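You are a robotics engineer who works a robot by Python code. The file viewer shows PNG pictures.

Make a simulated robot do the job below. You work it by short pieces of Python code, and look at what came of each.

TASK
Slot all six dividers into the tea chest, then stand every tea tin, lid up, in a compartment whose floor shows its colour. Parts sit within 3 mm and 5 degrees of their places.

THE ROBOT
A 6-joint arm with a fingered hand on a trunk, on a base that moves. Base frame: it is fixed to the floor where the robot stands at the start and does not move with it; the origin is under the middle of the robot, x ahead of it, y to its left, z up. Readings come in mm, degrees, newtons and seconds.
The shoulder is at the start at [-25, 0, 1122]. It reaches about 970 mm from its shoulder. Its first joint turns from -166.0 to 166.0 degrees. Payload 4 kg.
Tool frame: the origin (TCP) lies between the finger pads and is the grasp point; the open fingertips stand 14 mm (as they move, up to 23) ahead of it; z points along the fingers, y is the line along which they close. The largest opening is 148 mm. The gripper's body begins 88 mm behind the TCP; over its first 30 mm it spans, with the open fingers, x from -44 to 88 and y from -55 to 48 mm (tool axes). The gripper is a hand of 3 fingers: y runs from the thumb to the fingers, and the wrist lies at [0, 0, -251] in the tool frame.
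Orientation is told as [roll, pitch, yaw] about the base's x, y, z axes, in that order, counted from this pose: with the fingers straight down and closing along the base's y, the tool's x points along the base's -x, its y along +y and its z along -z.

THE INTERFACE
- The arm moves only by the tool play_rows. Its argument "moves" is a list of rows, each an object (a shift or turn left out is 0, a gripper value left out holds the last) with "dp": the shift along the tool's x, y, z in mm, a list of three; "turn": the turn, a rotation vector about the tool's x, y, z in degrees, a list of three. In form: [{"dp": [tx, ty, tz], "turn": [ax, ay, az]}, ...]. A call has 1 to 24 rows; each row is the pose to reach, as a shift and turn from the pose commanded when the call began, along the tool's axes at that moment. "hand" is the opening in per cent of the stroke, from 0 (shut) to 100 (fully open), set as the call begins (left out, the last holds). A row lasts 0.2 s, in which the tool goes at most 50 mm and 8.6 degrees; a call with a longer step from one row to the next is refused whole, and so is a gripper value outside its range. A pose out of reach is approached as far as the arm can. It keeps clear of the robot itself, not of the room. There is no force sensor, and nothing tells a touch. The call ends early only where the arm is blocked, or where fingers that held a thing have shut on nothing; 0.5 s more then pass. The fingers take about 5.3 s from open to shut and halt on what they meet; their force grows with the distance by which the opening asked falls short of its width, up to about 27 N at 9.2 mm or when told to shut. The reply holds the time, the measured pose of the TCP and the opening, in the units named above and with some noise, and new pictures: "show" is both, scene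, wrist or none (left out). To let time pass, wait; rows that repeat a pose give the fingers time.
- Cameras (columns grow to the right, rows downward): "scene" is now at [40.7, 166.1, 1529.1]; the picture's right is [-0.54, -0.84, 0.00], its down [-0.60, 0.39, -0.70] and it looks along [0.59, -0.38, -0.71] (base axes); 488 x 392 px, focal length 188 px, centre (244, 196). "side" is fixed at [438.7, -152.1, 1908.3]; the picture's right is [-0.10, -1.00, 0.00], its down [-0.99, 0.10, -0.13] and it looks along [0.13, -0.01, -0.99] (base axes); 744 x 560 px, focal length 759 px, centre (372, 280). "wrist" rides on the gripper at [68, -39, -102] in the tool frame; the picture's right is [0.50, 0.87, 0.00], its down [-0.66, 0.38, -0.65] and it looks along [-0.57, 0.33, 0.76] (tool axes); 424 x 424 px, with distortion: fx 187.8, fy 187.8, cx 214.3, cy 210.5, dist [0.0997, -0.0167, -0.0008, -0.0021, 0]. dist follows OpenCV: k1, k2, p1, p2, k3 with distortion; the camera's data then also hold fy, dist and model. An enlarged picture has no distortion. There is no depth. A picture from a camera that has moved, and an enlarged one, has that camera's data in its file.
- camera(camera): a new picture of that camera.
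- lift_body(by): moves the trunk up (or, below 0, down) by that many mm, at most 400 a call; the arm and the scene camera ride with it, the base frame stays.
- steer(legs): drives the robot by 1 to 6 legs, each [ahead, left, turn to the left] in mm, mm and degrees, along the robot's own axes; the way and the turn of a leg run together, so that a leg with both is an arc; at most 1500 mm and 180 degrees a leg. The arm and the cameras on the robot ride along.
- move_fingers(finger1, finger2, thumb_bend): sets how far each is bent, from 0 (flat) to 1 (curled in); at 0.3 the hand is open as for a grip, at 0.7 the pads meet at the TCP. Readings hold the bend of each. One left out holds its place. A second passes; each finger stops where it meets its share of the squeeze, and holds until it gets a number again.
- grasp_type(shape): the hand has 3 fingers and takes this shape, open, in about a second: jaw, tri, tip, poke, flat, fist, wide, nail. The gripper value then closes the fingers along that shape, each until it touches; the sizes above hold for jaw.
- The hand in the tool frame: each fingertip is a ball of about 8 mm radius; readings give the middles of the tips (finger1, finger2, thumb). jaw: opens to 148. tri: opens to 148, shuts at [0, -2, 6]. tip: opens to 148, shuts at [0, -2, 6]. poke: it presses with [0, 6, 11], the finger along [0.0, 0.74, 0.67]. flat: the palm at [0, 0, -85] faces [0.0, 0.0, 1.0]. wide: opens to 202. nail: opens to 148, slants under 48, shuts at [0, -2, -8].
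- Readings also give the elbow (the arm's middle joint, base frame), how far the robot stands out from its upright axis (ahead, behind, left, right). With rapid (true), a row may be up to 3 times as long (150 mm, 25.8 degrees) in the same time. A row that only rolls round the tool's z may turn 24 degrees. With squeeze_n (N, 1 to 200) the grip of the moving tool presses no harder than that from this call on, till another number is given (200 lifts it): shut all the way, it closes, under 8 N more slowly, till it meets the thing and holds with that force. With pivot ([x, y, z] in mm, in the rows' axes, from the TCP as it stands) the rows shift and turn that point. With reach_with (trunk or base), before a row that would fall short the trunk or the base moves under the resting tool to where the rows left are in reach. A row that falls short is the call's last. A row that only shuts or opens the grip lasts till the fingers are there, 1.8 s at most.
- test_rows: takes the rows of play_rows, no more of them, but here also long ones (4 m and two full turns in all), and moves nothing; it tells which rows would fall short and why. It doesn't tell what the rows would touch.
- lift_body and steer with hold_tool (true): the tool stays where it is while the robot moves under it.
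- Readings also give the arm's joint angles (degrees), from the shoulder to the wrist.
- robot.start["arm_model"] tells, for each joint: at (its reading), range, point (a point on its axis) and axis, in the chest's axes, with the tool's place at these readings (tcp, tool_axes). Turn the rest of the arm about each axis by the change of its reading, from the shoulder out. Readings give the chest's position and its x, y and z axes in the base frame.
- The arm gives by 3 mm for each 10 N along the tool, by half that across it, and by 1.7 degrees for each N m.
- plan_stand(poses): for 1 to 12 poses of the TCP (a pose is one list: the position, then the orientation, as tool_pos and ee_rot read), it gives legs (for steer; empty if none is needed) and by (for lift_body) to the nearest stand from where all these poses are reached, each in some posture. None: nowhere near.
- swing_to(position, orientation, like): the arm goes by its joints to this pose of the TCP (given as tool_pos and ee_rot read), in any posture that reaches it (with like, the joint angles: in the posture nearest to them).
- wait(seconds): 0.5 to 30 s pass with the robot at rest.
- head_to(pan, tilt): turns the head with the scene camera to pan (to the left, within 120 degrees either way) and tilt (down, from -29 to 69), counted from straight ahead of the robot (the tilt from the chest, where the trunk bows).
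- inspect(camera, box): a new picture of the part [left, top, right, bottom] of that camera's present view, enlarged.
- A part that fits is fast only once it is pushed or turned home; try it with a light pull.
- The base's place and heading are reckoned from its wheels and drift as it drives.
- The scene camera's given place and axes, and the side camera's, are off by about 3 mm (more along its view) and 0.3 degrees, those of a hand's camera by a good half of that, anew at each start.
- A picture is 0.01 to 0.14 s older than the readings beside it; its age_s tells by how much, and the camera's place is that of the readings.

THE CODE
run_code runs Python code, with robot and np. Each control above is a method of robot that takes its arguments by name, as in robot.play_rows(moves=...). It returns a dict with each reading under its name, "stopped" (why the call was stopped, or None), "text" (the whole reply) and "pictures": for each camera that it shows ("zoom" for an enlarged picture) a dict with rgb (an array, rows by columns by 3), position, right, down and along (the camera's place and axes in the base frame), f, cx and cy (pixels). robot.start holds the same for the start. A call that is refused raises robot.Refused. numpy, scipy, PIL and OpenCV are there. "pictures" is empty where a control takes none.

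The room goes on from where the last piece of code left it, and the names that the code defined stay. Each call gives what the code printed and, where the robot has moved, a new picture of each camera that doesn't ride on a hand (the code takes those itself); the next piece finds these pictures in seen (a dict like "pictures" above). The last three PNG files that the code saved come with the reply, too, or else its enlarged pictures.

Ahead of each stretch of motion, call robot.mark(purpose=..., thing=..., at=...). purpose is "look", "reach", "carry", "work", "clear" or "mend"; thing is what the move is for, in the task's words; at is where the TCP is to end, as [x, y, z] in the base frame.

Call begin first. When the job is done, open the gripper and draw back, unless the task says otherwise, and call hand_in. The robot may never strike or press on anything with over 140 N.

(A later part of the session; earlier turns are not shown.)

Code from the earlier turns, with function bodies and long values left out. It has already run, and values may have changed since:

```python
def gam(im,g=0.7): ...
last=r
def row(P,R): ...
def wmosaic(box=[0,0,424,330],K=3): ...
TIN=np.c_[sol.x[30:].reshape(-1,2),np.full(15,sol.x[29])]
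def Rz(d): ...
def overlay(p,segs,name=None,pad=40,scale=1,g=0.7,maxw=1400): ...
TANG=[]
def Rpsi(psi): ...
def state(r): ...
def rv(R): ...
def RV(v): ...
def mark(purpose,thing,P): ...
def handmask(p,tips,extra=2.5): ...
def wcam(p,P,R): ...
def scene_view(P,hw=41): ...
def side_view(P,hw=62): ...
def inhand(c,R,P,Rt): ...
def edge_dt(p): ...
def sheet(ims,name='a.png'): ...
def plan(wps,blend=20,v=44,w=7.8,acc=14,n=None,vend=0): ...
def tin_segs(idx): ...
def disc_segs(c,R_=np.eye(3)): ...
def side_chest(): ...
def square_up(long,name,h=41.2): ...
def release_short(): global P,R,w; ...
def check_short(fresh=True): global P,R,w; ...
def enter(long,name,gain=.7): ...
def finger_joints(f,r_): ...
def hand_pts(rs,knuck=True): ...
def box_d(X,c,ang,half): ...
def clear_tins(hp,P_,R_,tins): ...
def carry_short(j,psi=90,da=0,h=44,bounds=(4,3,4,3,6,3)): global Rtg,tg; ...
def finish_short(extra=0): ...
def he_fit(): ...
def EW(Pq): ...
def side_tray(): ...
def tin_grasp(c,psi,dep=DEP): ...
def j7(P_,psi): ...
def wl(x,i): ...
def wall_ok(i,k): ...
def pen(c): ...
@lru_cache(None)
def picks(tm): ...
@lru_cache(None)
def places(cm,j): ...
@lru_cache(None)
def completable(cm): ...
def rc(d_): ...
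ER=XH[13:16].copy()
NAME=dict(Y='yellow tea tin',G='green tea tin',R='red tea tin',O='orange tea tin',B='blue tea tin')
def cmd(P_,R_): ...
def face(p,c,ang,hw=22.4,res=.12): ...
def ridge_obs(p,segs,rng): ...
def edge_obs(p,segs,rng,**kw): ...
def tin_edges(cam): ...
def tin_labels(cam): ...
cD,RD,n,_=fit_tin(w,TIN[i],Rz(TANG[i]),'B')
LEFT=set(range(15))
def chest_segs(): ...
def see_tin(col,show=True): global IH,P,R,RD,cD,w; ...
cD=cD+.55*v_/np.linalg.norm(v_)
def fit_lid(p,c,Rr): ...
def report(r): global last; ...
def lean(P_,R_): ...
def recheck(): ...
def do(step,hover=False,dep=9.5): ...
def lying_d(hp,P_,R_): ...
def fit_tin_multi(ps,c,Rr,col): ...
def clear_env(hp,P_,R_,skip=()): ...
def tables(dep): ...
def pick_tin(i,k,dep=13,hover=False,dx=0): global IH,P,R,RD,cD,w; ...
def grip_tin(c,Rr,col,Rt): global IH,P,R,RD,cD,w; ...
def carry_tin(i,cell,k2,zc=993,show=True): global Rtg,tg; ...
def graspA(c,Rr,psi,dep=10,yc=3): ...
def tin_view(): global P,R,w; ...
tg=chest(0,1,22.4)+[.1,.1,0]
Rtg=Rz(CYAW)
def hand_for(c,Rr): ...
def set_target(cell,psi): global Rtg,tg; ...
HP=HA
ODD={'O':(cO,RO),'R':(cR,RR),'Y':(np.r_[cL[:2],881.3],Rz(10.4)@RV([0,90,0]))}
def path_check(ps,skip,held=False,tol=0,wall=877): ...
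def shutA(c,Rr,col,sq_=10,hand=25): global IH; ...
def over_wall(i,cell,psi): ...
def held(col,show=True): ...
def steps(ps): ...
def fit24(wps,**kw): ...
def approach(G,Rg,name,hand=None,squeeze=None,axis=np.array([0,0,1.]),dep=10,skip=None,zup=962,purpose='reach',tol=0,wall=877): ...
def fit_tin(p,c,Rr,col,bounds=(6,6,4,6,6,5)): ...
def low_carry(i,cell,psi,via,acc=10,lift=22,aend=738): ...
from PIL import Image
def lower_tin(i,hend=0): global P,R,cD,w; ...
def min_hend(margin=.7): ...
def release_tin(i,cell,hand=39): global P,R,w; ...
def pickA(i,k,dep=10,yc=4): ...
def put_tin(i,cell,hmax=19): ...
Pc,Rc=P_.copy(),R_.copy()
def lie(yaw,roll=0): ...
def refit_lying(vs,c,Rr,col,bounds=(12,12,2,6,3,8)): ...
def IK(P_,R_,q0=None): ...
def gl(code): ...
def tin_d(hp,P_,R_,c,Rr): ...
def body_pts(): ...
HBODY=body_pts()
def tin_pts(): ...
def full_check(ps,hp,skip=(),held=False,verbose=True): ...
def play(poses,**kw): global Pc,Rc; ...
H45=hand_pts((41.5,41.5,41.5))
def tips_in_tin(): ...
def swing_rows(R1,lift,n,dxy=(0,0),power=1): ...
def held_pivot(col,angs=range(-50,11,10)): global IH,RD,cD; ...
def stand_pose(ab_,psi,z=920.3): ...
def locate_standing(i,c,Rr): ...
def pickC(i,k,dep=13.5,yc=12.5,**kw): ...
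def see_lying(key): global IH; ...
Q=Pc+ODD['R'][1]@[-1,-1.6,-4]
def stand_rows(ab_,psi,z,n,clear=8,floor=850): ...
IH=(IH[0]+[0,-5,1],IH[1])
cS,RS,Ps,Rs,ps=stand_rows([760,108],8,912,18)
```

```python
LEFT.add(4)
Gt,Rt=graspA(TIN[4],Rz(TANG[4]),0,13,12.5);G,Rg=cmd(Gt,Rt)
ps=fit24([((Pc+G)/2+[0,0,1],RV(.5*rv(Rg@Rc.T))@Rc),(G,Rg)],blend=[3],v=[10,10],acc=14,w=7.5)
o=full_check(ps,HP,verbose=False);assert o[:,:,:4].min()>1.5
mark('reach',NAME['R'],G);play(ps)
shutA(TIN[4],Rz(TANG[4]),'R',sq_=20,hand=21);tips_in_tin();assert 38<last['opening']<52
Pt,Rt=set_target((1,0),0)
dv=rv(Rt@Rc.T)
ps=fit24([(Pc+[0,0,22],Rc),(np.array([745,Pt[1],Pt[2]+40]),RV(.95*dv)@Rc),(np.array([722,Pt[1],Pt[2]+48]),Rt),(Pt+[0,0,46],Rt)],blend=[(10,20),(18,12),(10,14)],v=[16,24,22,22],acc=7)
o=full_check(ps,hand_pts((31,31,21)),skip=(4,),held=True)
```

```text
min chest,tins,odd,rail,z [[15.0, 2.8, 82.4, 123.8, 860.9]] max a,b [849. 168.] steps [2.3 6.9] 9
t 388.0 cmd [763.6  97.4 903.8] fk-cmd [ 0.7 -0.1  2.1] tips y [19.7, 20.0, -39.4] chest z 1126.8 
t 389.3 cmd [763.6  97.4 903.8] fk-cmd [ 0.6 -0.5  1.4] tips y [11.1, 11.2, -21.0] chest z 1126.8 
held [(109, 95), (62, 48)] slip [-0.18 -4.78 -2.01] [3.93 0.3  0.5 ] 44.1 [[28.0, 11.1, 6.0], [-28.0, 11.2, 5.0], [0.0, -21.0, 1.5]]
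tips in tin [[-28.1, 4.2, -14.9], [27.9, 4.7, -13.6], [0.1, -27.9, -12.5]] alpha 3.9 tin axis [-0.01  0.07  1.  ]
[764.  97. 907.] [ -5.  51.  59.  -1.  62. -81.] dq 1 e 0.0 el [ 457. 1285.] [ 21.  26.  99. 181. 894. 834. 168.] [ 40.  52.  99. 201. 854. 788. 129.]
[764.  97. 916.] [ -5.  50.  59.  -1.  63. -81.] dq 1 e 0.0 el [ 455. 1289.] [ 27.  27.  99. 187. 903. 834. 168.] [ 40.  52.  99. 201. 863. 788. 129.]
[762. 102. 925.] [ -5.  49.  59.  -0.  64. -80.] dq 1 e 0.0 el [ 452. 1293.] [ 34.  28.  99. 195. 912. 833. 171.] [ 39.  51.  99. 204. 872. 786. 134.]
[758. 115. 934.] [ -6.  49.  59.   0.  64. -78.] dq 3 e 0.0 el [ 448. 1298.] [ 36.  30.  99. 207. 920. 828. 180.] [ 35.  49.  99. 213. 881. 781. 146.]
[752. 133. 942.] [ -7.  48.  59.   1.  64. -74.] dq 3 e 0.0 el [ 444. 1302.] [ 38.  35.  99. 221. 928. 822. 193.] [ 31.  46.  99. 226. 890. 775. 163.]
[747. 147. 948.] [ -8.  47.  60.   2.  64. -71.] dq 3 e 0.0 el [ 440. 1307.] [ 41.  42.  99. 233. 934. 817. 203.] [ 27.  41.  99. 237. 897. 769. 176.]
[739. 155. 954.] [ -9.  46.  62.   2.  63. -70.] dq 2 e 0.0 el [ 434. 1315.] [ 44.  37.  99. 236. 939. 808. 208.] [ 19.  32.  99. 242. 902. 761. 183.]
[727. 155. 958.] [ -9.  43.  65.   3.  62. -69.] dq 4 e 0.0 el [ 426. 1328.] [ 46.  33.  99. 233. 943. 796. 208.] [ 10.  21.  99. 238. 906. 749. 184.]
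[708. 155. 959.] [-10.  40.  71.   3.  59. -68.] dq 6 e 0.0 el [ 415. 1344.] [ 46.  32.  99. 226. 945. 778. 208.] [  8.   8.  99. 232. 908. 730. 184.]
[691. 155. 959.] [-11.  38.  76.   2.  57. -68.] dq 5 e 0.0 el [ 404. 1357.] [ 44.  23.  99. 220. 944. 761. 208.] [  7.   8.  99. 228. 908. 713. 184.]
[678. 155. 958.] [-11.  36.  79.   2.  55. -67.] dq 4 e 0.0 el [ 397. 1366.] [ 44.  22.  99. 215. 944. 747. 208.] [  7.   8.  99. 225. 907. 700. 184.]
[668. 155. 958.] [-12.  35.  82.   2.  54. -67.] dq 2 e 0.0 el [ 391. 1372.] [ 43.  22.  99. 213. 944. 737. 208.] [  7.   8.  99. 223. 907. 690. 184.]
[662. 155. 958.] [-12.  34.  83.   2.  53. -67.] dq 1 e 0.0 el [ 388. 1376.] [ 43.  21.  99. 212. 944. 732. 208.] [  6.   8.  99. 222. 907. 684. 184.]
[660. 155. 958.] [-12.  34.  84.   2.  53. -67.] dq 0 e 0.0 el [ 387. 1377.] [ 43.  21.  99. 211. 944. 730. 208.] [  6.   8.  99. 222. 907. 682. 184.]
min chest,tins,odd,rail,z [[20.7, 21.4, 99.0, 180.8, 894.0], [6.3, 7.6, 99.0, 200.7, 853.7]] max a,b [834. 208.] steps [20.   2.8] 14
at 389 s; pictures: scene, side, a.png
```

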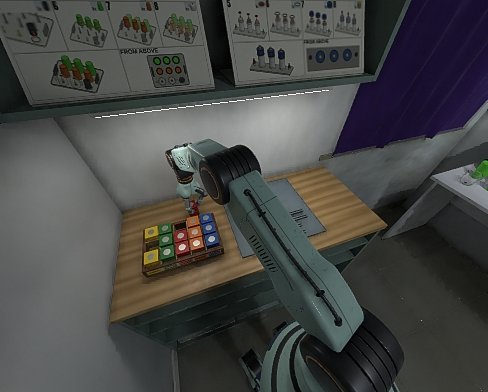

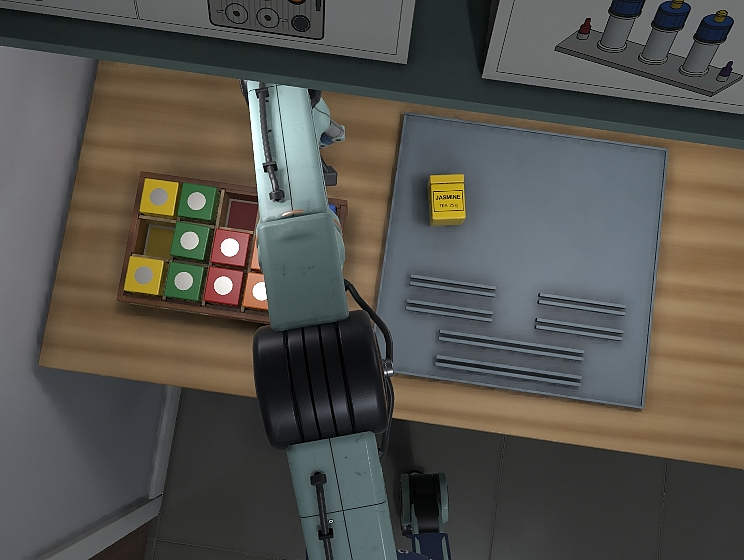

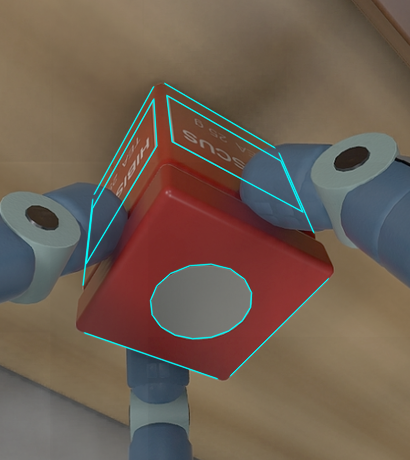

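```python
mark('carry',NAME['R'],Pt);play(ps);LEFT.discard(4)
n=see_tin('R');tips_in_tin();h=min_hend();print(h);Image.open('a.png').save('/tmp/s1.png')
assert n[0][1]>.6*n[0][0] and n[1][1]>20 and np.linalg.norm((cD-tg)[:2])<3 and np.linalg.norm(rv(RD@Rtg.T))<3 and h<27
assert lower_tin(4,h-2)
release_tin(4,(1,0),hand=41)
```

```text
t 392.6 cmd [660.2 155.4 957.8] fk-cmd [ 1.  -0.5  1.7] tips y [11.4, 11.2, -21.0] chest z 1126.8 
pnp [(739, 392)] true-cmd [-1.96 -2.4   0.63] [ 0.17 -0.27  0.03]
tin [(104, 92), (63, 49)] in hand [-0.24  8.15 -9.05] top [-0.72 -0.2  45.29] bottom [-0.41 -0.07  5.3 ] rot [ 0.12 -0.29 -0.01]
tips in tin [[-28.6, 3.8, -13.4], [27.8, 4.4, -13.7], [0.2, -28.4, -12.5]] alpha 4.0 tin axis [-0.  0.  1.]
26.0
t 394.7 cmd [660.9 155.6 936.5] fk-cmd [ 0.5 -1.   1.6] tips y [11.4, 11.2, -21.6] chest z 1126.8 
pnp [(675, 371)] true-cmd [-1.55 -3.06  1.24] [ 0.34 -0.61  0.06]
lowered [(63, 51)] [ 0.45 -0.69 24.44] slip [-0.11 -0.02  0.18]
t 396.0 cmd [660.9 155.6 936.5] fk-cmd [ 1.1 -1.   3.2] tips y [19.2, 19.1, -36.8] chest z 1126.8 
pnp [(667, 337)] true-cmd [-1.68 -2.89  2.24] [ 0.26 -0.66  0.06]
released [(80, 74)] [ 0.8  -1.61 -0.02] [0.85 0.21 1.19] 62.1 [[34.3, 19.2, 5.0], [-33.0, 19.1, 5.1], [0.3, -36.8, 4.6]]
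at 396 s; pictures: scene, side, s1.png, a.png
```

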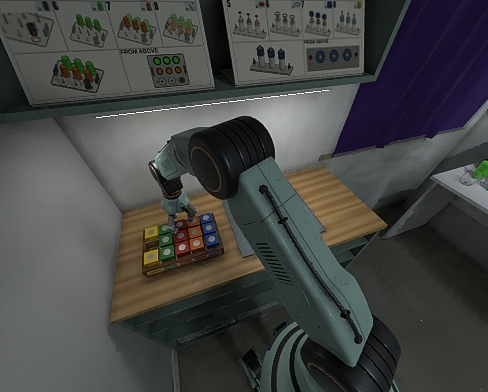

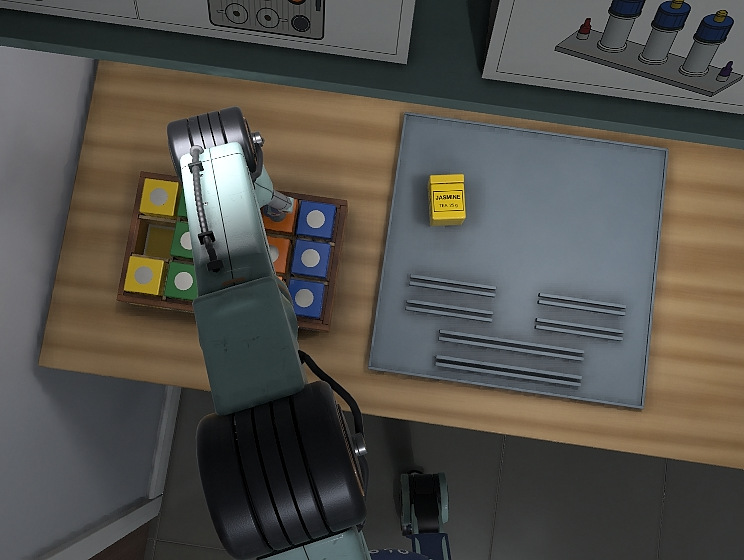

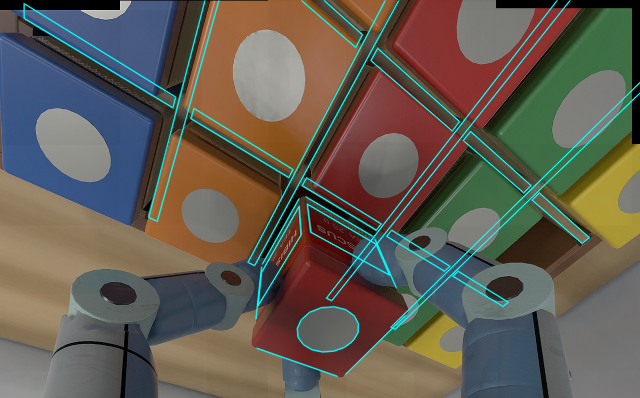

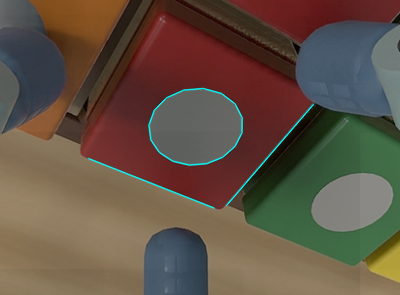

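```python
cY,RY=ODD['Y'];yY=10.45
Rgt=Rz(19)@RV([0,14,0])@Rpsi(90);pin=cY+Rz(yY)@[-29,0,5];Gt=pin-Rgt@[0,17,5.5];G,Rg=cmd(Gt,Rgt)
q,e=IK(G,Rg,[12,55,0,55,0,80,160]);print(G,G-251*Rg[:,2],q.round(1),e,clear_env(np.r_[H45,HBODY],Gt,Rgt),tin_d(H45,Gt,Rgt,cY,RY))
Hv=G+[2,0,42]
base=plan([(Pc+[0,0,30],Rc),(np.r_[Hv[:2],Pc[2]+30],Rc),(Hv,Rc)],blend=[(20,40),(40,20)],v=[20,24,14],n=22)
ww=np.minimum(1,np.minimum(np.arange(0,22)/3.5,np.arange(21,-1,-1)/4.));ss=np.cumsum(ww)/ww.sum()
rest=rv(Rg@(Rz(-251)@Rc).T)
ps=[(p_[0],RV(rest*s_)@Rz(-251*s_)@Rc) for p_,s_ in zip(base,ss)]
o=full_check(ps,H45)
try: print(robot.test_rows(moves=[row(*x) for x in ps])['text'])
except Exception as e_: print(e_)
```

```text
[ 739.76 -108.02  886.38] [ 797.28  -87.95 1129.88] [ 11.9  53.4   0.   59.1  -2.7  73.3 163.4] 4.054645288450103e-13 (80.4, 90.8, 863.5) [ 4.9  3.8 18.8]
[661. 156. 940.] [-12.  36.  84.   2.  51. -67.] dq 1 e 0.0 el [ 393. 1369.] [ 24.   2.  99. 197. 925. 732. 209.]
[661. 155. 951.] [-12.  35.  84.   2.  52. -62.] dq 4 e 0.0 el [ 390. 1373.] [ 35.  13.  99. 201. 936. 731. 209.]
[663. 147. 961.] [-11.  34.  84.   2.  53. -55.] dq 8 e 0.0 el [ 387. 1378.] [ 45.  23.  99. 199. 946. 733. 202.]
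[668. 131. 966.] [-10.  33.  84.   2.  53. -43.] dq 11 e 0.0 el [ 386. 1382.] [ 50.  28.  99. 189. 950. 736. 188.]
[674. 114. 966.] [ -8.  33.  85.   1.  54. -30.] dq 14 e 0.0 el [ 387. 1383.] [ 52.  30.  99. 179. 952. 740. 176.]
[679.  97. 966.] [ -7.  33.  85.   0.  54. -16.] dq 14 e 0.0 el [ 389. 1383.] [ 52.  30.  99. 171. 952. 745. 162.]
[684.  80. 966.] [-5. 33. 84. -1. 54. -2.] dq 14 e 0.0 el [ 392. 1383.] [ 52.  30.  99. 164. 953. 751. 153.]
[689.  63. 966.] [-4. 33. 84. -2. 55. 11.] dq 14 e 0.0 el [ 395. 1381.] [ 53.  31.  99. 159. 953. 757. 153.]
[694.  46. 966.] [-3. 34. 83. -2. 57. 25.] dq 14 e 0.0 el [ 399. 1378.] [ 53.  31.  99. 151. 952. 765. 148.]
[700.  29. 966.] [-1. 34. 81. -3. 58. 39.] dq 14 e 0.0 el [ 404. 1374.] [ 53.  31.  91. 138. 952. 774. 139.]
[705.  12. 966.] [ 0. 35. 79. -4. 60. 52.] dq 13 e 0.0 el [ 409. 1370.] [ 52.  30.  80. 129. 951. 783. 124.]
[710.  -5. 966.] [ 2. 36. 77. -4. 63. 65.] dq 13 e 0.0 el [ 416. 1364.] [ 52.  30.  71. 122. 951. 794. 103.]
[715. -22. 966.] [ 3. 38. 75. -5. 65. 78.] dq 13 e 0.0 el [ 422. 1357.] [ 51.  35.  66. 117. 951. 805.  78.]
[721. -39. 966.] [ 5. 39. 72. -5. 68. 91.] dq 13 e 0.0 el [ 430. 1350.] [ 55.  48.  56. 115. 950. 817.  58.]
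[726. -56. 966.] [  6.  41.  69.  -5.  70. 104.] dq 13 e 0.0 el [ 437. 1341.] [ 66.  66.  49. 115. 948. 836.  42.]
[731. -73. 966.] [  8.  43.  66.  -4.  73. 116.] dq 13 e 0.0 el [ 444. 1331.] [ 82.  88.  49. 116. 947. 850.  25.]
[736. -90. 965.] [ 10.  45.  63.  -4.  76. 129.] dq 13 e 0.0 el [ 452. 1321.] [103.  99.  48. 118. 944. 859.   7.]
[ 740. -103.  958.] [ 11.  47.  60.  -4.  78. 142.] dq 13 e 0.0 el [ 460. 1309.] [117.  99.  39. 117. 936. 861.  -9.]
[ 742. -108.  948.] [ 12.  49.  58.  -3.  78. 152.] dq 10 e 0.0 el [ 465. 1299.] [110.  99.  32. 113. 925. 866. -16.]
[ 742. -108.  938.] [ 12.  50.  58.  -3.  78. 160.] dq 7 e 0.0 el [ 469. 1292.] [ 99.  99.  26. 108. 915. 868. -17.]
[ 742. -108.  931.] [ 12.  50.  58.  -3.  78. 163.] dq 4 e 0.0 el [ 471. 1288.] [ 93.  99.  21. 105. 908. 869. -18.]
[ 742. -108.  928.] [ 12.  51.  58.  -3.  78. 163.] dq 0 e 0.0 el [ 471. 1287.] [ 92.  99.  19. 104. 905. 869. -18.]
min chest,tins,odd,rail,z [[24.4, 2.3, 18.8, 104.1, 905.4]] max a,b [869. 209.] steps [17.8 14.6] 22
would fall short: row 15, 16, 17, 18, 19, 20, 21, 22 (row 15: joint 6 at its end (1 is at the shoulder); short by 6.0 mm and 90.0 degrees; another posture of the arm reaches the last pose; with reach_with the robot looks for a place from which the rows are in reach)
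fingertips at the last pose, as now bent (base frame): [[679.0, -316.0, 929.0], [673.0, -249.0, 929.0], [730.0, -277.0, 915.0]]
at 396 s; pictures: scene, side
```

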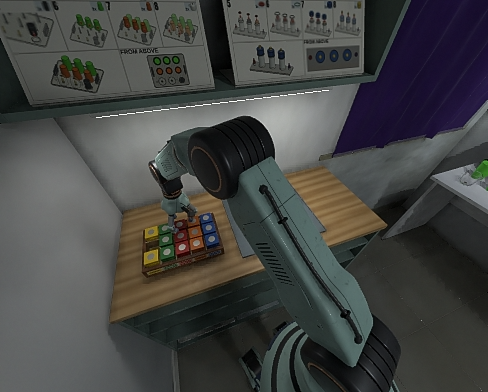

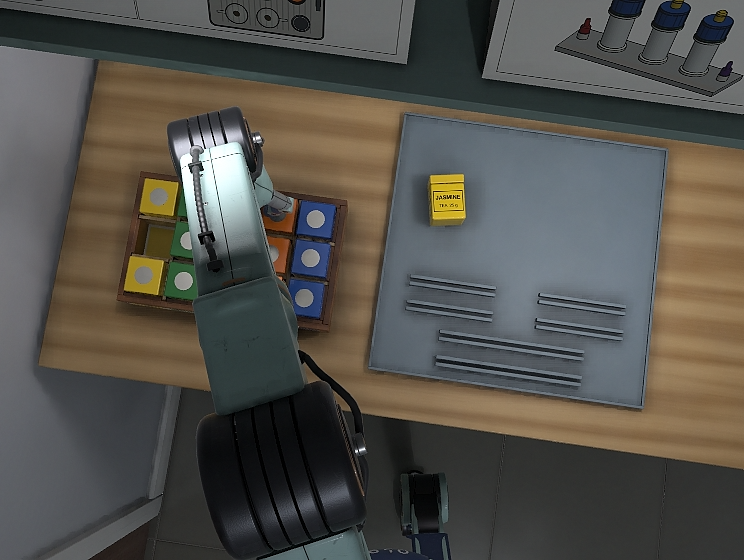

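```python
Rgt=Rz(20)@RV([0,14,0])@Rpsi(90);Gt=pin-Rgt@[0,17,5.5];G,Rg=cmd(Gt,Rgt);Hv=G+[2,0,42]
base=plan([(Pc+[0,0,30],Rc),(np.r_[Hv[:2],Pc[2]+30],Rc),(Hv,Rc)],blend=[(20,40),(40,20)],v=[20,24,14],n=22)
rest=rv(Rg@(Rz(-250)@Rc).T)
ps=[(p_[0],RV(rest*s_)@Rz(-250*s_)@Rc) for p_,s_ in zip(base,ss)]
def rows_unwrapped(ps):
    out=[];pv=np.zeros(3)
    for x_ in ps:
        r_=row(*x_);t_=np.array(r_['turn']);n_=np.linalg.norm(t_)
        if n_>1:
            t2=t_*(n_-360)/n_
            if np.linalg.norm(t2-pv)<np.linalg.norm(t_-pv): t_=t2
        r_['turn']=[float(v_) for v_ in t_];pv=t_;out.append(r_)
    return out
mv=rows_unwrapped(ps);print(np.round([m_['turn'] for m_ in mv],0).tolist())
o=full_check(ps,H45,verbose=False)
try: print(robot.test_rows(moves=rows_unwrapped(ps+[(G,Rg)]))['text'])
except Exception as e_: print(e_)
```

```text
[[0.0, 0.0, 0.0], [0.0, -0.0, 4.0], [0.0, -0.0, 12.0], [1.0, -1.0, 25.0], [1.0, -1.0, 39.0], [2.0, -2.0, 54.0], [2.0, -3.0, 69.0], [3.0, -4.0, 83.0], [4.0, -5.0, 97.0], [5.0, -6.0, 112.0], [6.0, -8.0, 126.0], [8.0, -9.0, 141.0], [9.0, -11.0, 155.0], [10.0, -14.0, 170.0], [11.0, -17.0, 184.0], [13.0, -20.0, 198.0], [14.0, -24.0, 212.0], [15.0, -29.0, 226.0], [15.0, -34.0, 236.0], [16.0, -37.0, 243.0], [16.0, -39.0, 247.0], [16.0, -39.0, 247.0]]
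min chest,tins,odd,rail,z [[24.4, 2.3, 18.7, 103.6, 905.4]] max a,b [869. 209.] steps [17.8 14.6] 22
every row is in reach
fingertips at the last pose, as now bent (base frame): [[678.0, -315.0, 887.0], [670.0, -249.0, 887.0], [728.0, -275.0, 873.0]]
at 396 s; pictures: scene, side
```

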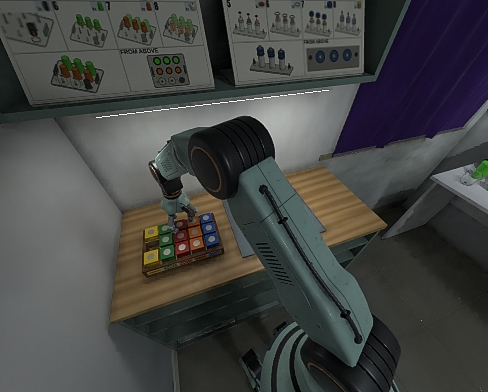

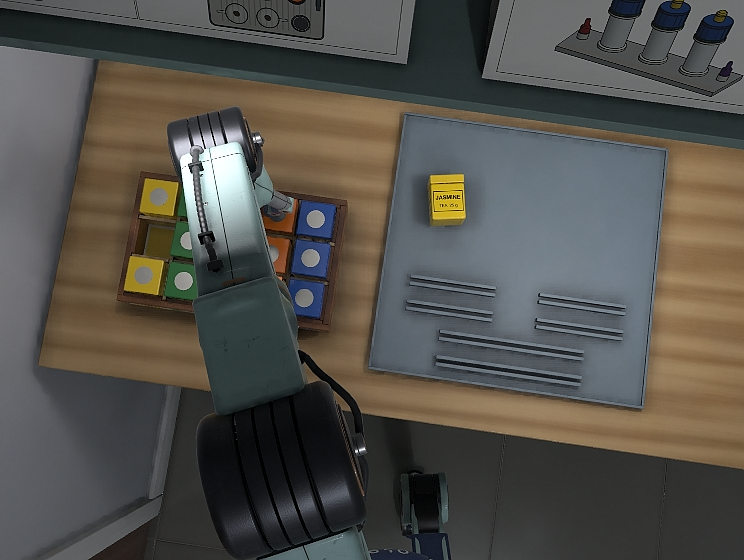

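```python
def play(poses,**kw):
    global Pc,Rc
    for P_,R_ in poses:
        Wr=P_-251*R_[:,2]
        assert 400<P_[0]<850 and -430<P_[1]<345 and 872<P_[2]<1100 and R_[2,2]<-.18 and Wr[0]<815 and Wr[1]<345,(P_,R_)
        assert P_[0]<600 or P_[2]<1030
    r=robot.play_rows(moves=rows_unwrapped(poses),**kw)
    Pc,Rc=np.array(poses[-1][0],float),poses[-1][1].copy();report(r)
    if r['stopped']:
        Pc,Rc=state(r)[:2];print(r['text']);raise RuntimeError('stopped')
    return r
mark('mend',NAME['Y'],G);play(ps,hand=46,rapid=True)
W_=wmosaic([40,20,340,280]);W_['mask']=handmask(W_,last['fingertips']);P,R=Pc+EW(Pc),RV(ER)@Rc;w=wcam(W_,P,R)
c_1,R_1,n,sg=fit_tin(w,cY,RY,'Y');print(n,c_1-cY,rv(R_1@RY.T),last['joint angles']);sheet([overlay(w,sg,maxw=600,pad=200)])
```

```text
t 400.7 cmd [ 741.7 -107.7  928.4] fk-cmd [-0.  -0.9  1.9] tips y [21.1, 20.1, -41.8] chest z 1126.8 
[(130, 101), (92, 62)] [ 0.26  0.78 -0.12] [ 0.04  0.01 -0.03] [12.0, 50.1, 0.0, 58.2, -2.9, 77.2, 162.3]
at 401 s; pictures: scene, side, a.png
```

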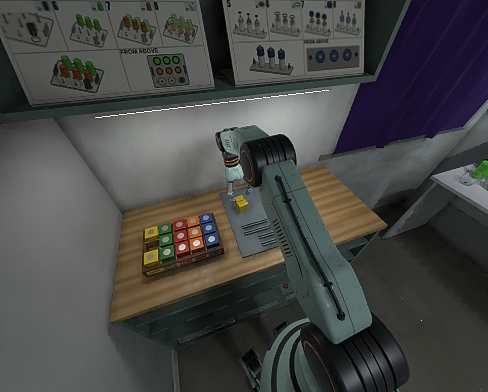

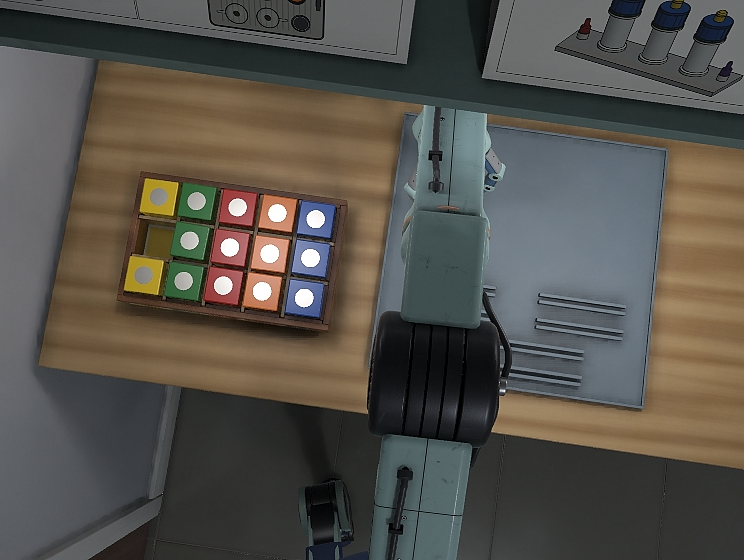

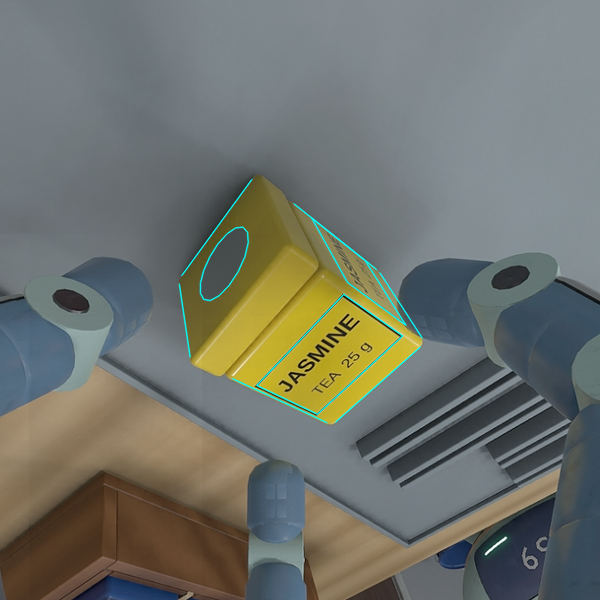

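```python
pin=c_1+Rz(yY)@[-25,0,5];Gt=pin-Rgt@[0,17,5.5];G,Rg=cmd(Gt,Rgt)
ps=plan([(G,Rg)],v=14,acc=10);o=full_check(ps,hand_pts((42,42,42)),verbose=False);assert o[:,:,:4].min()>2.5 and o[:,:,4].min()>862
mark('mend',NAME['Y'],G);play(ps)
play([(Pc,Rc)],hand=22,squeeze_n=20)
IH=inhand(c_1,R_1,Pc+EW(Pc),RV(ER)@Rc);IH=(IH[0]+[0,-5,0],IH[1])
held_pivot('Y',angs=(-6,0,6))
cS,RS,Ps,Rs,ps=stand_rows([735,-100],-192,920.3,19)
o=full_check(ps,hand_pts((33,33,22)),skip=('Y',),held=True)
print(robot.test_rows(moves=rows_unwrapped(ps))['text'])
```

```text
min chest,tins,odd,rail,z [[79.3, 90.5, 4.4, 88.5, 863.2]] max a,b [871. -15.] steps [13.2  0. ] 5
t 402.2 cmd [ 743.9 -106.2  886.3] fk-cmd [ 0.9 -1.1  1.5] tips y [21.1, 20.1, -41.8] chest z 1126.8 
t 403.4 cmd [ 743.9 -106.2  886.3] fk-cmd [ 1.  -1.1  1.4] tips y [10.1, 10.1, -19.5] chest z 1126.8 
-6 [(88, 82), (63, 42)] [[29.0, 10.1, 4.1], [-28.1, 10.1, 3.8], [0.3, -19.5, 2.5]]
tips in tin [[-3.9, -28.3, -20.3], [-4.3, 28.3, -28.1], [1.7, 4.1, 4.6]] alpha -76.0 tin axis [ 0.98  0.21 -0.  ]
[ 744. -106.  891.] [ 12.  52.  60.  -2.  72. 161.] dq 2 e 0.0 el [ 477. 1276.] [ 85.  94.  99.  93. 874. 865. -19.] [112.  99.  99.  79. 862. 762. -83.]
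[ 744. -105.  898.] [ 13.  49.  65.   0.  67. 157.] dq 5 e 0.0 el [ 468. 1294.] [ 86.  97.  99.  94. 882. 852. -28.] [111.  99.  99.  80. 866. 763. -81.]
[ 743. -104.  904.] [ 14.  46.  71.   4.  61. 151.] dq 7 e 0.0 el [ 456. 1316.] [ 89.  99.  99.  93. 890. 843. -41.] [109.  99.  99.  81. 867. 766. -78.]
[ 743. -103.  909.] [ 16.  43.  76.   9.  55. 144.] dq 8 e 0.0 el [ 446. 1332.] [ 91.  99.  99.  93. 892. 838. -56.] [107.  99.  99.  82. 867. 768. -75.]
[ 742. -102.  913.] [ 17.  40.  81.  15.  50. 135.] dq 9 e 0.0 el [ 436. 1345.] [ 94.  99.  99.  92. 894. 833. -67.] [105.  99.  99.  83. 867. 770. -72.]
[ 742. -102.  916.] [ 19.  39.  85.  23.  46. 124.] dq 10 e 0.0 el [ 429. 1355.] [ 96.  99.  99.  91. 896. 828. -70.] [103.  99.  99.  84. 867. 772. -70.]
[ 741. -101.  919.] [ 21.  37.  88.  32.  43. 112.] dq 12 e 0.0 el [ 423. 1362.] [ 98.  99.  99.  89. 898. 823. -71.] [102.  99.  99.  84. 867. 773. -68.]
[ 740. -101.  922.] [ 23.  37.  91.  41.  42. 100.] dq 13 e 0.0 el [ 419. 1365.] [101.  99.  99.  88. 899. 818. -73.] [100.  99.  99.  84. 867. 774. -67.]
[ 740. -101.  923.] [25. 37. 93. 50. 43. 87.] dq 13 e 0.0 el [ 417. 1366.] [102.  99.  99.  86. 899. 813. -76.] [ 99.  99.  99.  83. 866. 774. -66.]
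[ 739. -101.  925.] [26. 37. 95. 59. 45. 75.] dq 12 e 0.0 el [ 418. 1364.] [102.  99.  99.  84. 900. 809. -77.] [ 98.  99.  99.  83. 866. 775. -65.]
[ 738. -101.  925.] [28. 38. 96. 66. 48. 64.] dq 11 e 0.0 el [ 420. 1359.] [103.  99.  99.  82. 900. 805. -78.] [ 97.  99.  99.  83. 866. 774. -65.]
[ 737. -101.  925.] [30. 40. 96. 72. 53. 55.] dq 9 e 0.0 el [ 425. 1350.] [103.  99.  99.  78. 900. 801. -78.] [ 96.  99.  99.  83. 866. 774. -65.]
[ 736. -101.  925.] [32. 42. 96. 76. 57. 47.] dq 8 e 0.0 el [ 430. 1339.] [104.  99.  99.  72. 900. 797. -79.] [ 95.  99.  99.  83. 866. 773. -65.]
[ 736. -101.  923.] [33. 45. 95. 79. 63. 40.] dq 7 e 0.0 el [ 437. 1326.] [104.  99.  99.  67. 898. 794. -80.] [ 94.  99.  99.  84. 866. 771. -66.]
[ 735. -102.  922.] [34. 48. 93. 81. 68. 34.] dq 6 e 0.0 el [ 445. 1309.] [104.  99.  99.  62. 895. 791. -81.] [ 94.  99.  99.  86. 866. 770. -67.]
[ 734. -102.  919.] [35. 51. 91. 82. 74. 29.] dq 6 e 0.0 el [ 452. 1289.] [105.  99.  99.  59. 889. 789. -82.] [ 94.  99.  99.  88. 866. 768. -68.]
[ 734. -103.  917.] [36. 54. 88. 83. 78. 26.] dq 5 e 0.0 el [ 459. 1271.] [105.  99.  99.  57. 883. 788. -84.] [ 93.  99.  99.  91. 866. 766. -69.]
[ 733. -103.  914.] [36. 57. 86. 83. 82. 24.] dq 3 e 0.0 el [ 463. 1257.] [106.  99.  99.  54. 878. 787. -84.] [ 93.  99.  99.  93. 865. 765. -70.]
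[ 733. -103.  911.] [36. 58. 85. 83. 83. 22.] dq 2 e 0.0 el [ 466. 1248.] [106.  99.  99.  53. 874. 787. -85.] [ 93.  99.  99.  94. 863. 764. -71.]
[ 733. -103.  907.] [36. 59. 85. 83. 83. 22.] dq 0 e 0.0 el [ 467. 1245.] [106.  99.  99.  52. 871. 787. -85.] [ 93.  99.  99.  94. 860. 764. -71.]
[ 733. -103.  904.] [36. 59. 84. 83. 83. 22.] dq 0 e 0.0 el [ 467. 1243.] [106.  99.  99.  49. 868. 787. -85.] [ 93.  99.  99.  94. 857. 764. -71.]
min chest,tins,odd,rail,z [[84.7, 93.8, 99.0, 49.5, 868.0], [92.8, 99.0, 99.0, 78.8, 856.8]] max a,b [865. -19.] steps [6.9 6.2] 21
every row is in reach
fingertips at the last pose, as now bent (base frame): [[715.0, -288.0, 898.0], [667.0, -258.0, 890.0], [690.0, -266.0, 924.0]]
at 403 s; pictures: scene, side, a.png
```

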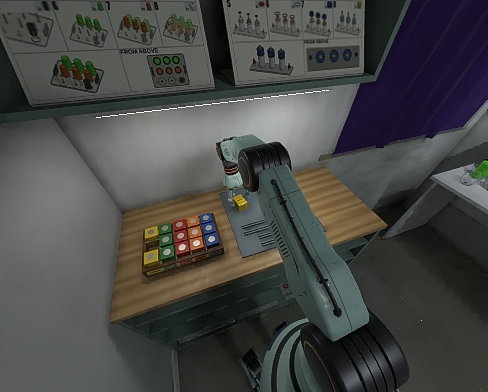

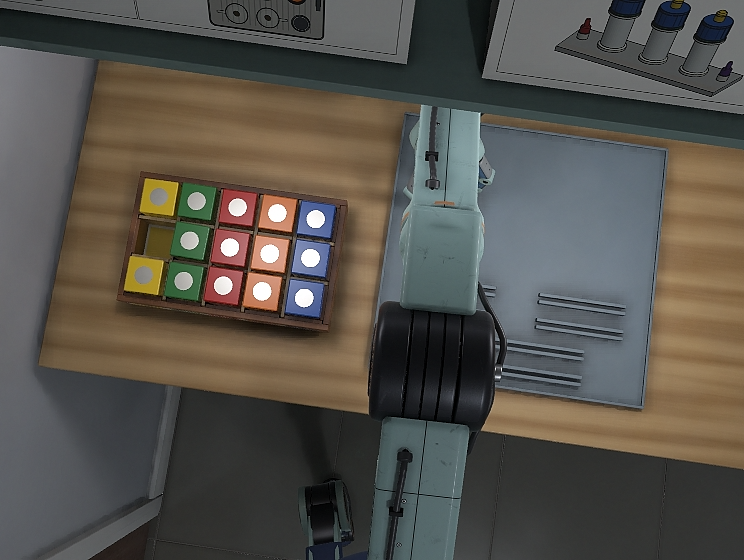

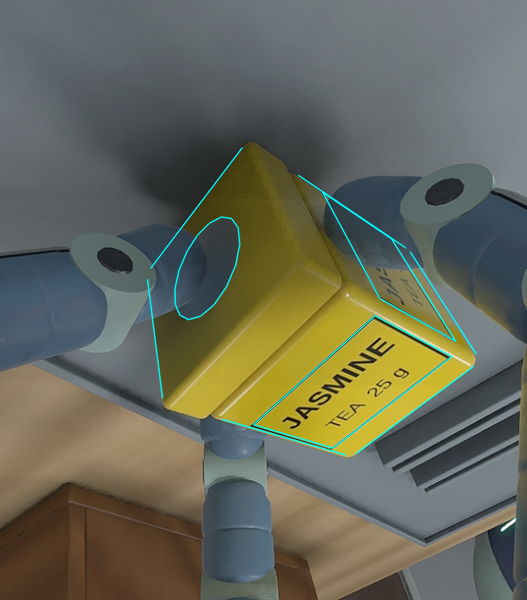

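```python
mark('mend',NAME['Y'],Ps);play(ps);ODD.pop('Y')
held('Y',show=True);tips_in_tin();print(cD-cS,rv(RD@RS.T))
va=side_view(cS-[0,0,25],hw=50);Image.fromarray(gam(va['rgb'])).save('/tmp/s1.png')
```

```text
t 407.9 cmd [ 733.2 -103.   904.1] fk-cmd [-0.  -0.6  3.5] tips y [11.1, 11.3, -19.5] chest z 1126.9 
held [(86, 75), (60, 48)] slip [-0.49 -0.08  0.05] [-0.16  0.25  0.03] 44.8 [[28.1, 11.1, 3.9], [-27.7, 11.3, 5.0], [0.3, -19.5, 2.5]]
tips in tin [[-4.2, -28.0, -21.3], [-3.5, 27.2, -29.4], [1.6, 3.7, 4.6]] alpha -76.1 tin axis [0. 0. 1.]
[-0.45  0.21 -1.5 ] [-0.13  0.01 -0.27]
at 408 s; pictures: scene, side, a.png, s1.png
```

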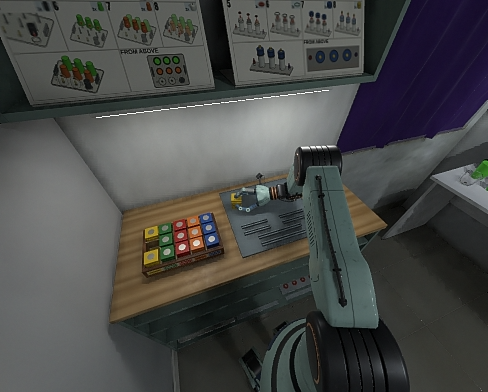

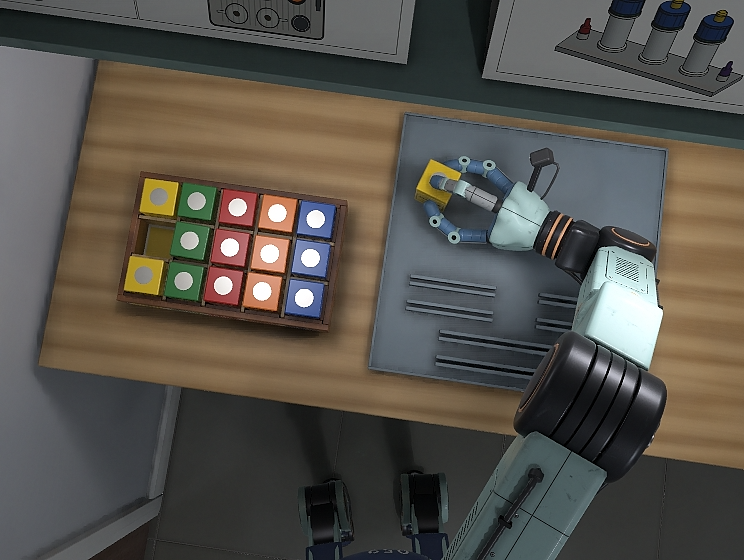

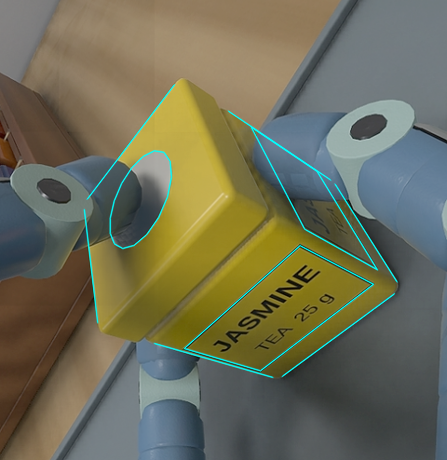

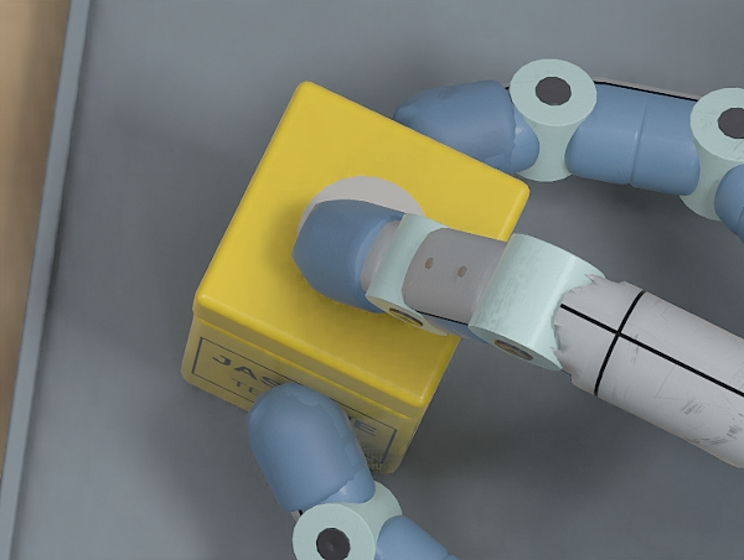

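```python
play([(Pc,Rc)],hand=45)
locate_standing(10,np.r_[cD[:2],920.3],Rz((np.degrees(np.arctan2(RD[1,0],RD[0,0]))+45)%90-45));Image.open('a.png').save('/tmp/s1.png')
held('Y',show=False);print('hand err',TIN[10]-cD,rv(Rz(TANG[10])@RD.T));tips_in_tin()
assert np.linalg.norm((TIN[10]-cD)[:2])<2.5
LEFT.add(10)
Gt,Rt=graspA(TIN[10],Rz(TANG[10]),-180,13,12.5);G,Rg=cmd(Gt,Rt)
ps=fit24([((Pc+G)/2+[0,0,6],RV(.5*rv(Rg@Rc.T))@Rc),(G,Rg)],blend=[5],v=[10,10],acc=16,w=7.5)
o=full_check(ps,H45);assert o[:,:,:4].min()>1.5
mark('reach',NAME['Y'],G);play(ps)
shutA(TIN[10],Rz(TANG[10]),'Y',sq_=20,hand=21);tips_in_tin();assert 38<last['opening']<52
```

```text
t 409.0 cmd [ 733.2 -103.   904.1] fk-cmd [-0.1 -0.8  1.4] tips y [19.8, 20.0, -41.8] chest z 1126.8 
blob None
[733.95 -99.78 920.3 ] -17.904142143766272 [(80, 57)]
held [(149, 137), (102, 70)] slip [ 0.32 -2.12 -0.18] [ 0.29 -0.45 -0.12] 67.0 [[36.0, 19.8, 5.9], [-36.2, 20.0, 5.5], [0.2, -41.8, 6.4]]
hand err [-0.73 -0.3  -0.62] [ -0.01   0.12 -89.86]
tips in tin [[-5.1, -37.0, -31.2], [-5.4, 34.5, -41.2], [10.5, 6.6, 22.9]] alpha -75.9 tin axis [-0. -0.  1.]
[ 733. -103.  904.] [36. 58. 85. 83. 82. 23.] dq 1 e 0.0 el [ 466. 1248.] [104.   2.  99.  48. 866. 788. -79.]
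[ 734. -102.  905.] [35. 56. 86. 81. 78. 24.] dq 4 e 0.0 el [ 462. 1262.] [105.   2.  99.  50. 868. 790. -75.]
[ 734. -100.  907.] [34. 52. 88. 78. 72. 27.] dq 6 e 0.0 el [ 456. 1284.] [105.   3.  99.  53. 873. 793. -70.]
[735. -99. 909.] [33. 48. 90. 74. 66. 32.] dq 6 e 0.0 el [ 448. 1306.] [101.   3.  99.  59. 878. 798. -65.]
[735. -97. 911.] [31. 45. 91. 68. 60. 38.] dq 6 e 0.0 el [ 441. 1324.] [ 97.   3.  99.  64. 881. 803. -60.]
[736. -96. 912.] [28. 42. 91. 61. 54. 46.] dq 8 e 0.0 el [ 435. 1338.] [ 93.   3.  99.  69. 884. 809. -55.]
[737. -94. 913.] [26. 40. 90. 53. 50. 56.] dq 9 e 0.0 el [ 431. 1348.] [ 89.   4.  99.  71. 887. 815. -51.]
[737. -92. 913.] [23. 39. 89. 42. 47. 67.] dq 11 e 0.0 el [ 428. 1353.] [ 86.   4.  99.  74. 890. 821. -47.]
[738. -91. 913.] [20. 39. 87. 31. 46. 79.] dq 12 e 0.0 el [ 428. 1355.] [ 83.   4.  99.  76. 892. 827. -42.]
[738. -89. 913.] [17. 39. 84. 20. 47. 90.] dq 12 e 0.0 el [ 431. 1353.] [ 81.   4.  99.  78. 895. 833. -34.]
[739. -88. 913.] [15. 40. 82. 11. 49. 99.] dq 9 e 0.0 el [ 434. 1348.] [ 79.   5.  99.  80. 896. 837. -27.]
[739. -87. 912.] [ 13.  40.  80.   6.  51. 104.] dq 6 e 0.0 el [ 437. 1344.] [ 77.   5.  99.  82. 898. 841. -23.]
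[739. -86. 912.] [ 12.  41.  78.   3.  53. 108.] dq 3 e 0.0 el [ 440. 1341.] [ 76.   5.  99.  83. 899. 843. -19.]
[740. -86. 912.] [ 12.  41.  78.   2.  53. 109.] dq 1 e 0.0 el [ 440. 1340.] [ 76.   5.  99.  83. 899. 843. -16.]
min chest,tins,odd,rail,z [[75.9, 2.3, 99.0, 48.1, 865.6]] max a,b [843. -16.] steps [2.6 7.4] 14
t 412.1 cmd [739.5 -86.3 912.2] fk-cmd [ 0.7 -0.8  1.5] tips y [19.8, 19.3, -41.8] chest z 1126.8 
t 413.6 cmd [739.5 -86.3 912.2] fk-cmd [ 1.1 -0.9  1.6] tips y [11.9, 12.2, -19.6] chest z 1126.8 
held [(107, 107), (60, 50)] slip [ 0.18 -4.37 -1.6 ] [ 1.35 -0.28  0.34] 41.2 [[28.3, 11.9, 5.1], [-27.4, 12.2, 4.6], [0.4, -19.6, 2.5]]
tips in tin [[28.2, -3.9, -13.5], [-27.5, -4.5, -13.2], [0.1, 27.5, -11.8]] alpha 1.3 tin axis [-0.   -0.02  1.  ]
at 414 s; pictures: scene, side, s1.png, a.png
```

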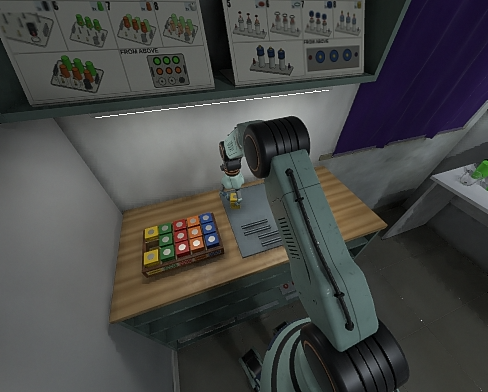

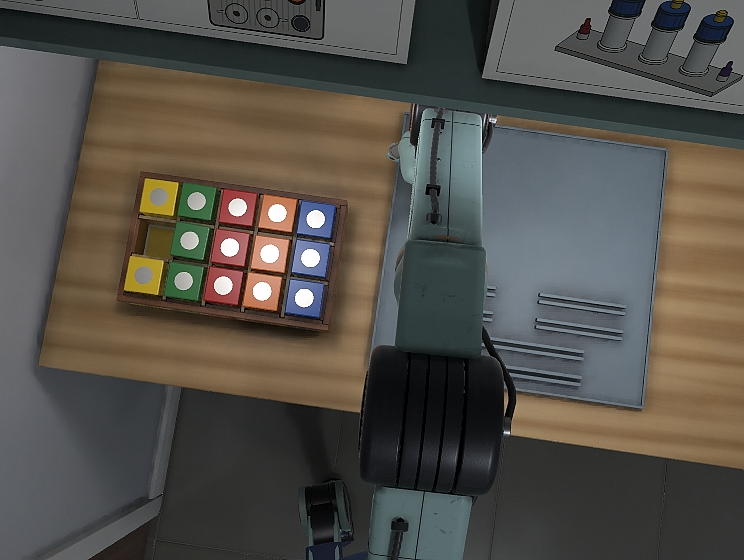

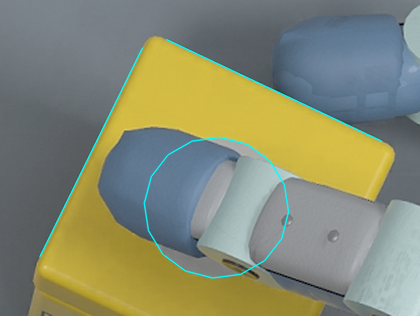

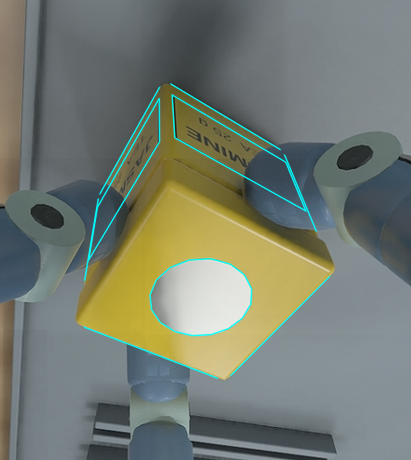

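```python
carry_tin(10,(0,2),-180,zc=986)
n=see_tin('Y');tips_in_tin();h=min_hend();print(h)
```

```text
rows 24 clear 5.9 5.8 wall 843 reach 622
t 418.7 cmd [607.2 276.5 957.8] fk-cmd [ 0.3 -0.9  0.3] tips y [12.7, 13.1, -19.0] chest z 1126.8 
pnp [(515, 342)] true-cmd [-2.21 -2.59 -0.31] [ 0.21 -0.34 -0.2 ]
tin [(91, 77), (54, 44)] in hand [ 0.54  8.92 -8.62] top [-0.9  -1.52 43.6 ] bottom [-0.71 -0.98  3.6 ] rot [ 0.5  -0.18  0.45]
tips in tin [[27.5, -4.2, -13.5], [-27.8, -4.5, -14.1], [-0.7, 27.6, -12.9]] alpha 1.7 tin axis [ 0.   -0.01  1.  ]
21.5
at 419 s; pictures: scene, side, a.png
```

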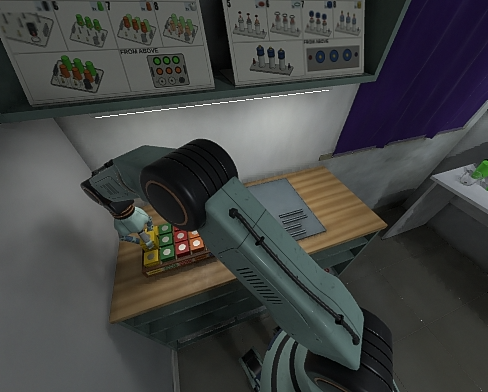

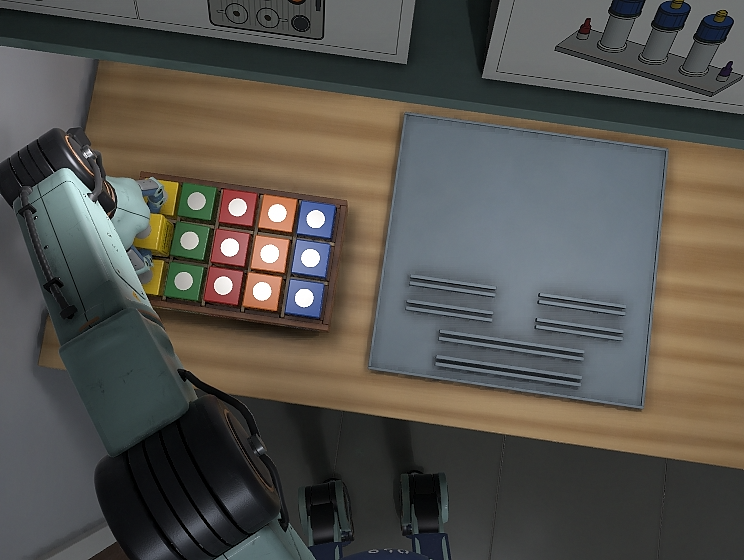

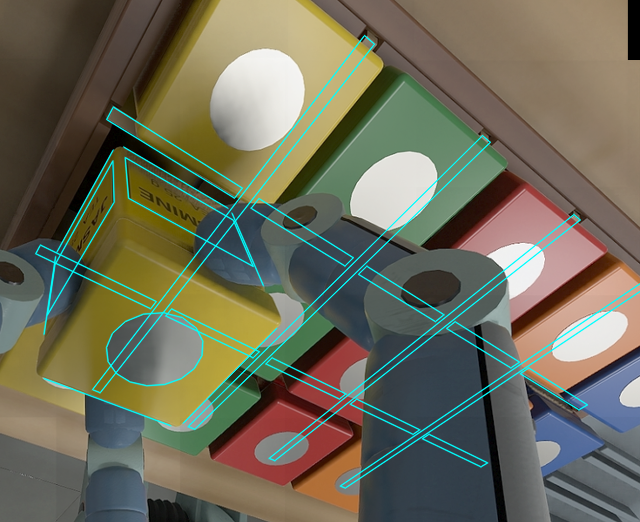

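```python
assert lower_tin(10,22)
release_tin(10,(0,2),hand=43)
Pe=np.array([545,-120,1060.])
mark('clear','tea chest',Pe)
ps=fit24([(Pc+[0,0,55],Rc),(Pe,Rc)],blend=[(40,70)],v=[24,44])
o=full_check(ps,H45,verbose=False);o2=full_check(ps[4:],hand_pts((82,82,82)),verbose=False);assert o2[:,:,:2].min()>15
play(ps,hand=100)
sc_=side_chest();Image.fromarray(gam(sc_['rgb'])).resize((1400,int(1400*sc_['rgb'].shape[0]/sc_['rgb'].shape[1])),Image.LANCZOS).save('/tmp/s1.png')
vs_=scene_view([606,160,900],hw=55);Image.fromarray(gam(vs_['rgb'])).resize((976,784),Image.LANCZOS).save('/tmp/s2.png')
```

```text
t 420.6 cmd [608.2 277.9 936.1] fk-cmd [-0.8 -0.5  1.8] tips y [12.7, 13.0, -19.0] chest z 1126.8 
pnp [(492, 346)] true-cmd [-2.51 -2.85  0.57] [ 0.14 -0.27 -0.3 ]
lowered [(61, 57)] [-0.51 -0.44 22.76] slip [-0.22  0.17  0.1 ]
t 421.8 cmd [608.2 277.9 936.1] fk-cmd [-0.9 -0.5  1.8] tips y [19.5, 20.1, -39.2] chest z 1126.8 
pnp [(542, 370)] true-cmd [-2.48 -2.66  1.04] [ 0.15 -0.35 -0.3 ]
released [(82, 82)] [-0.33 -0.98 -0.01] [ 0.04 -0.41 -1.17] 64.6 [[35.2, 19.5, 6.7], [-35.7, 20.1, 6.7], [0.0, -39.2, 5.3]]
min chest,tins,odd,rail,z [[30.4, 8.3, 99.0, 164.3, 928.8]] max a,b [703. 356.] steps [42.9  0. ] 15
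min chest,tins,odd,rail,z [[91.5, 69.4, 99.0, 163.1, 991.8]] max a,b [689. 273.] steps [117.7   0. ] 11
t 425.0 cmd [ 545. -120. 1060.] fk-cmd [-0.8  0.2  0.7] tips y [41.1, 41.2, -82.0] chest z 1126.8
at 425 s; pictures: scene, side, a.png, s1.png, s2.png
```

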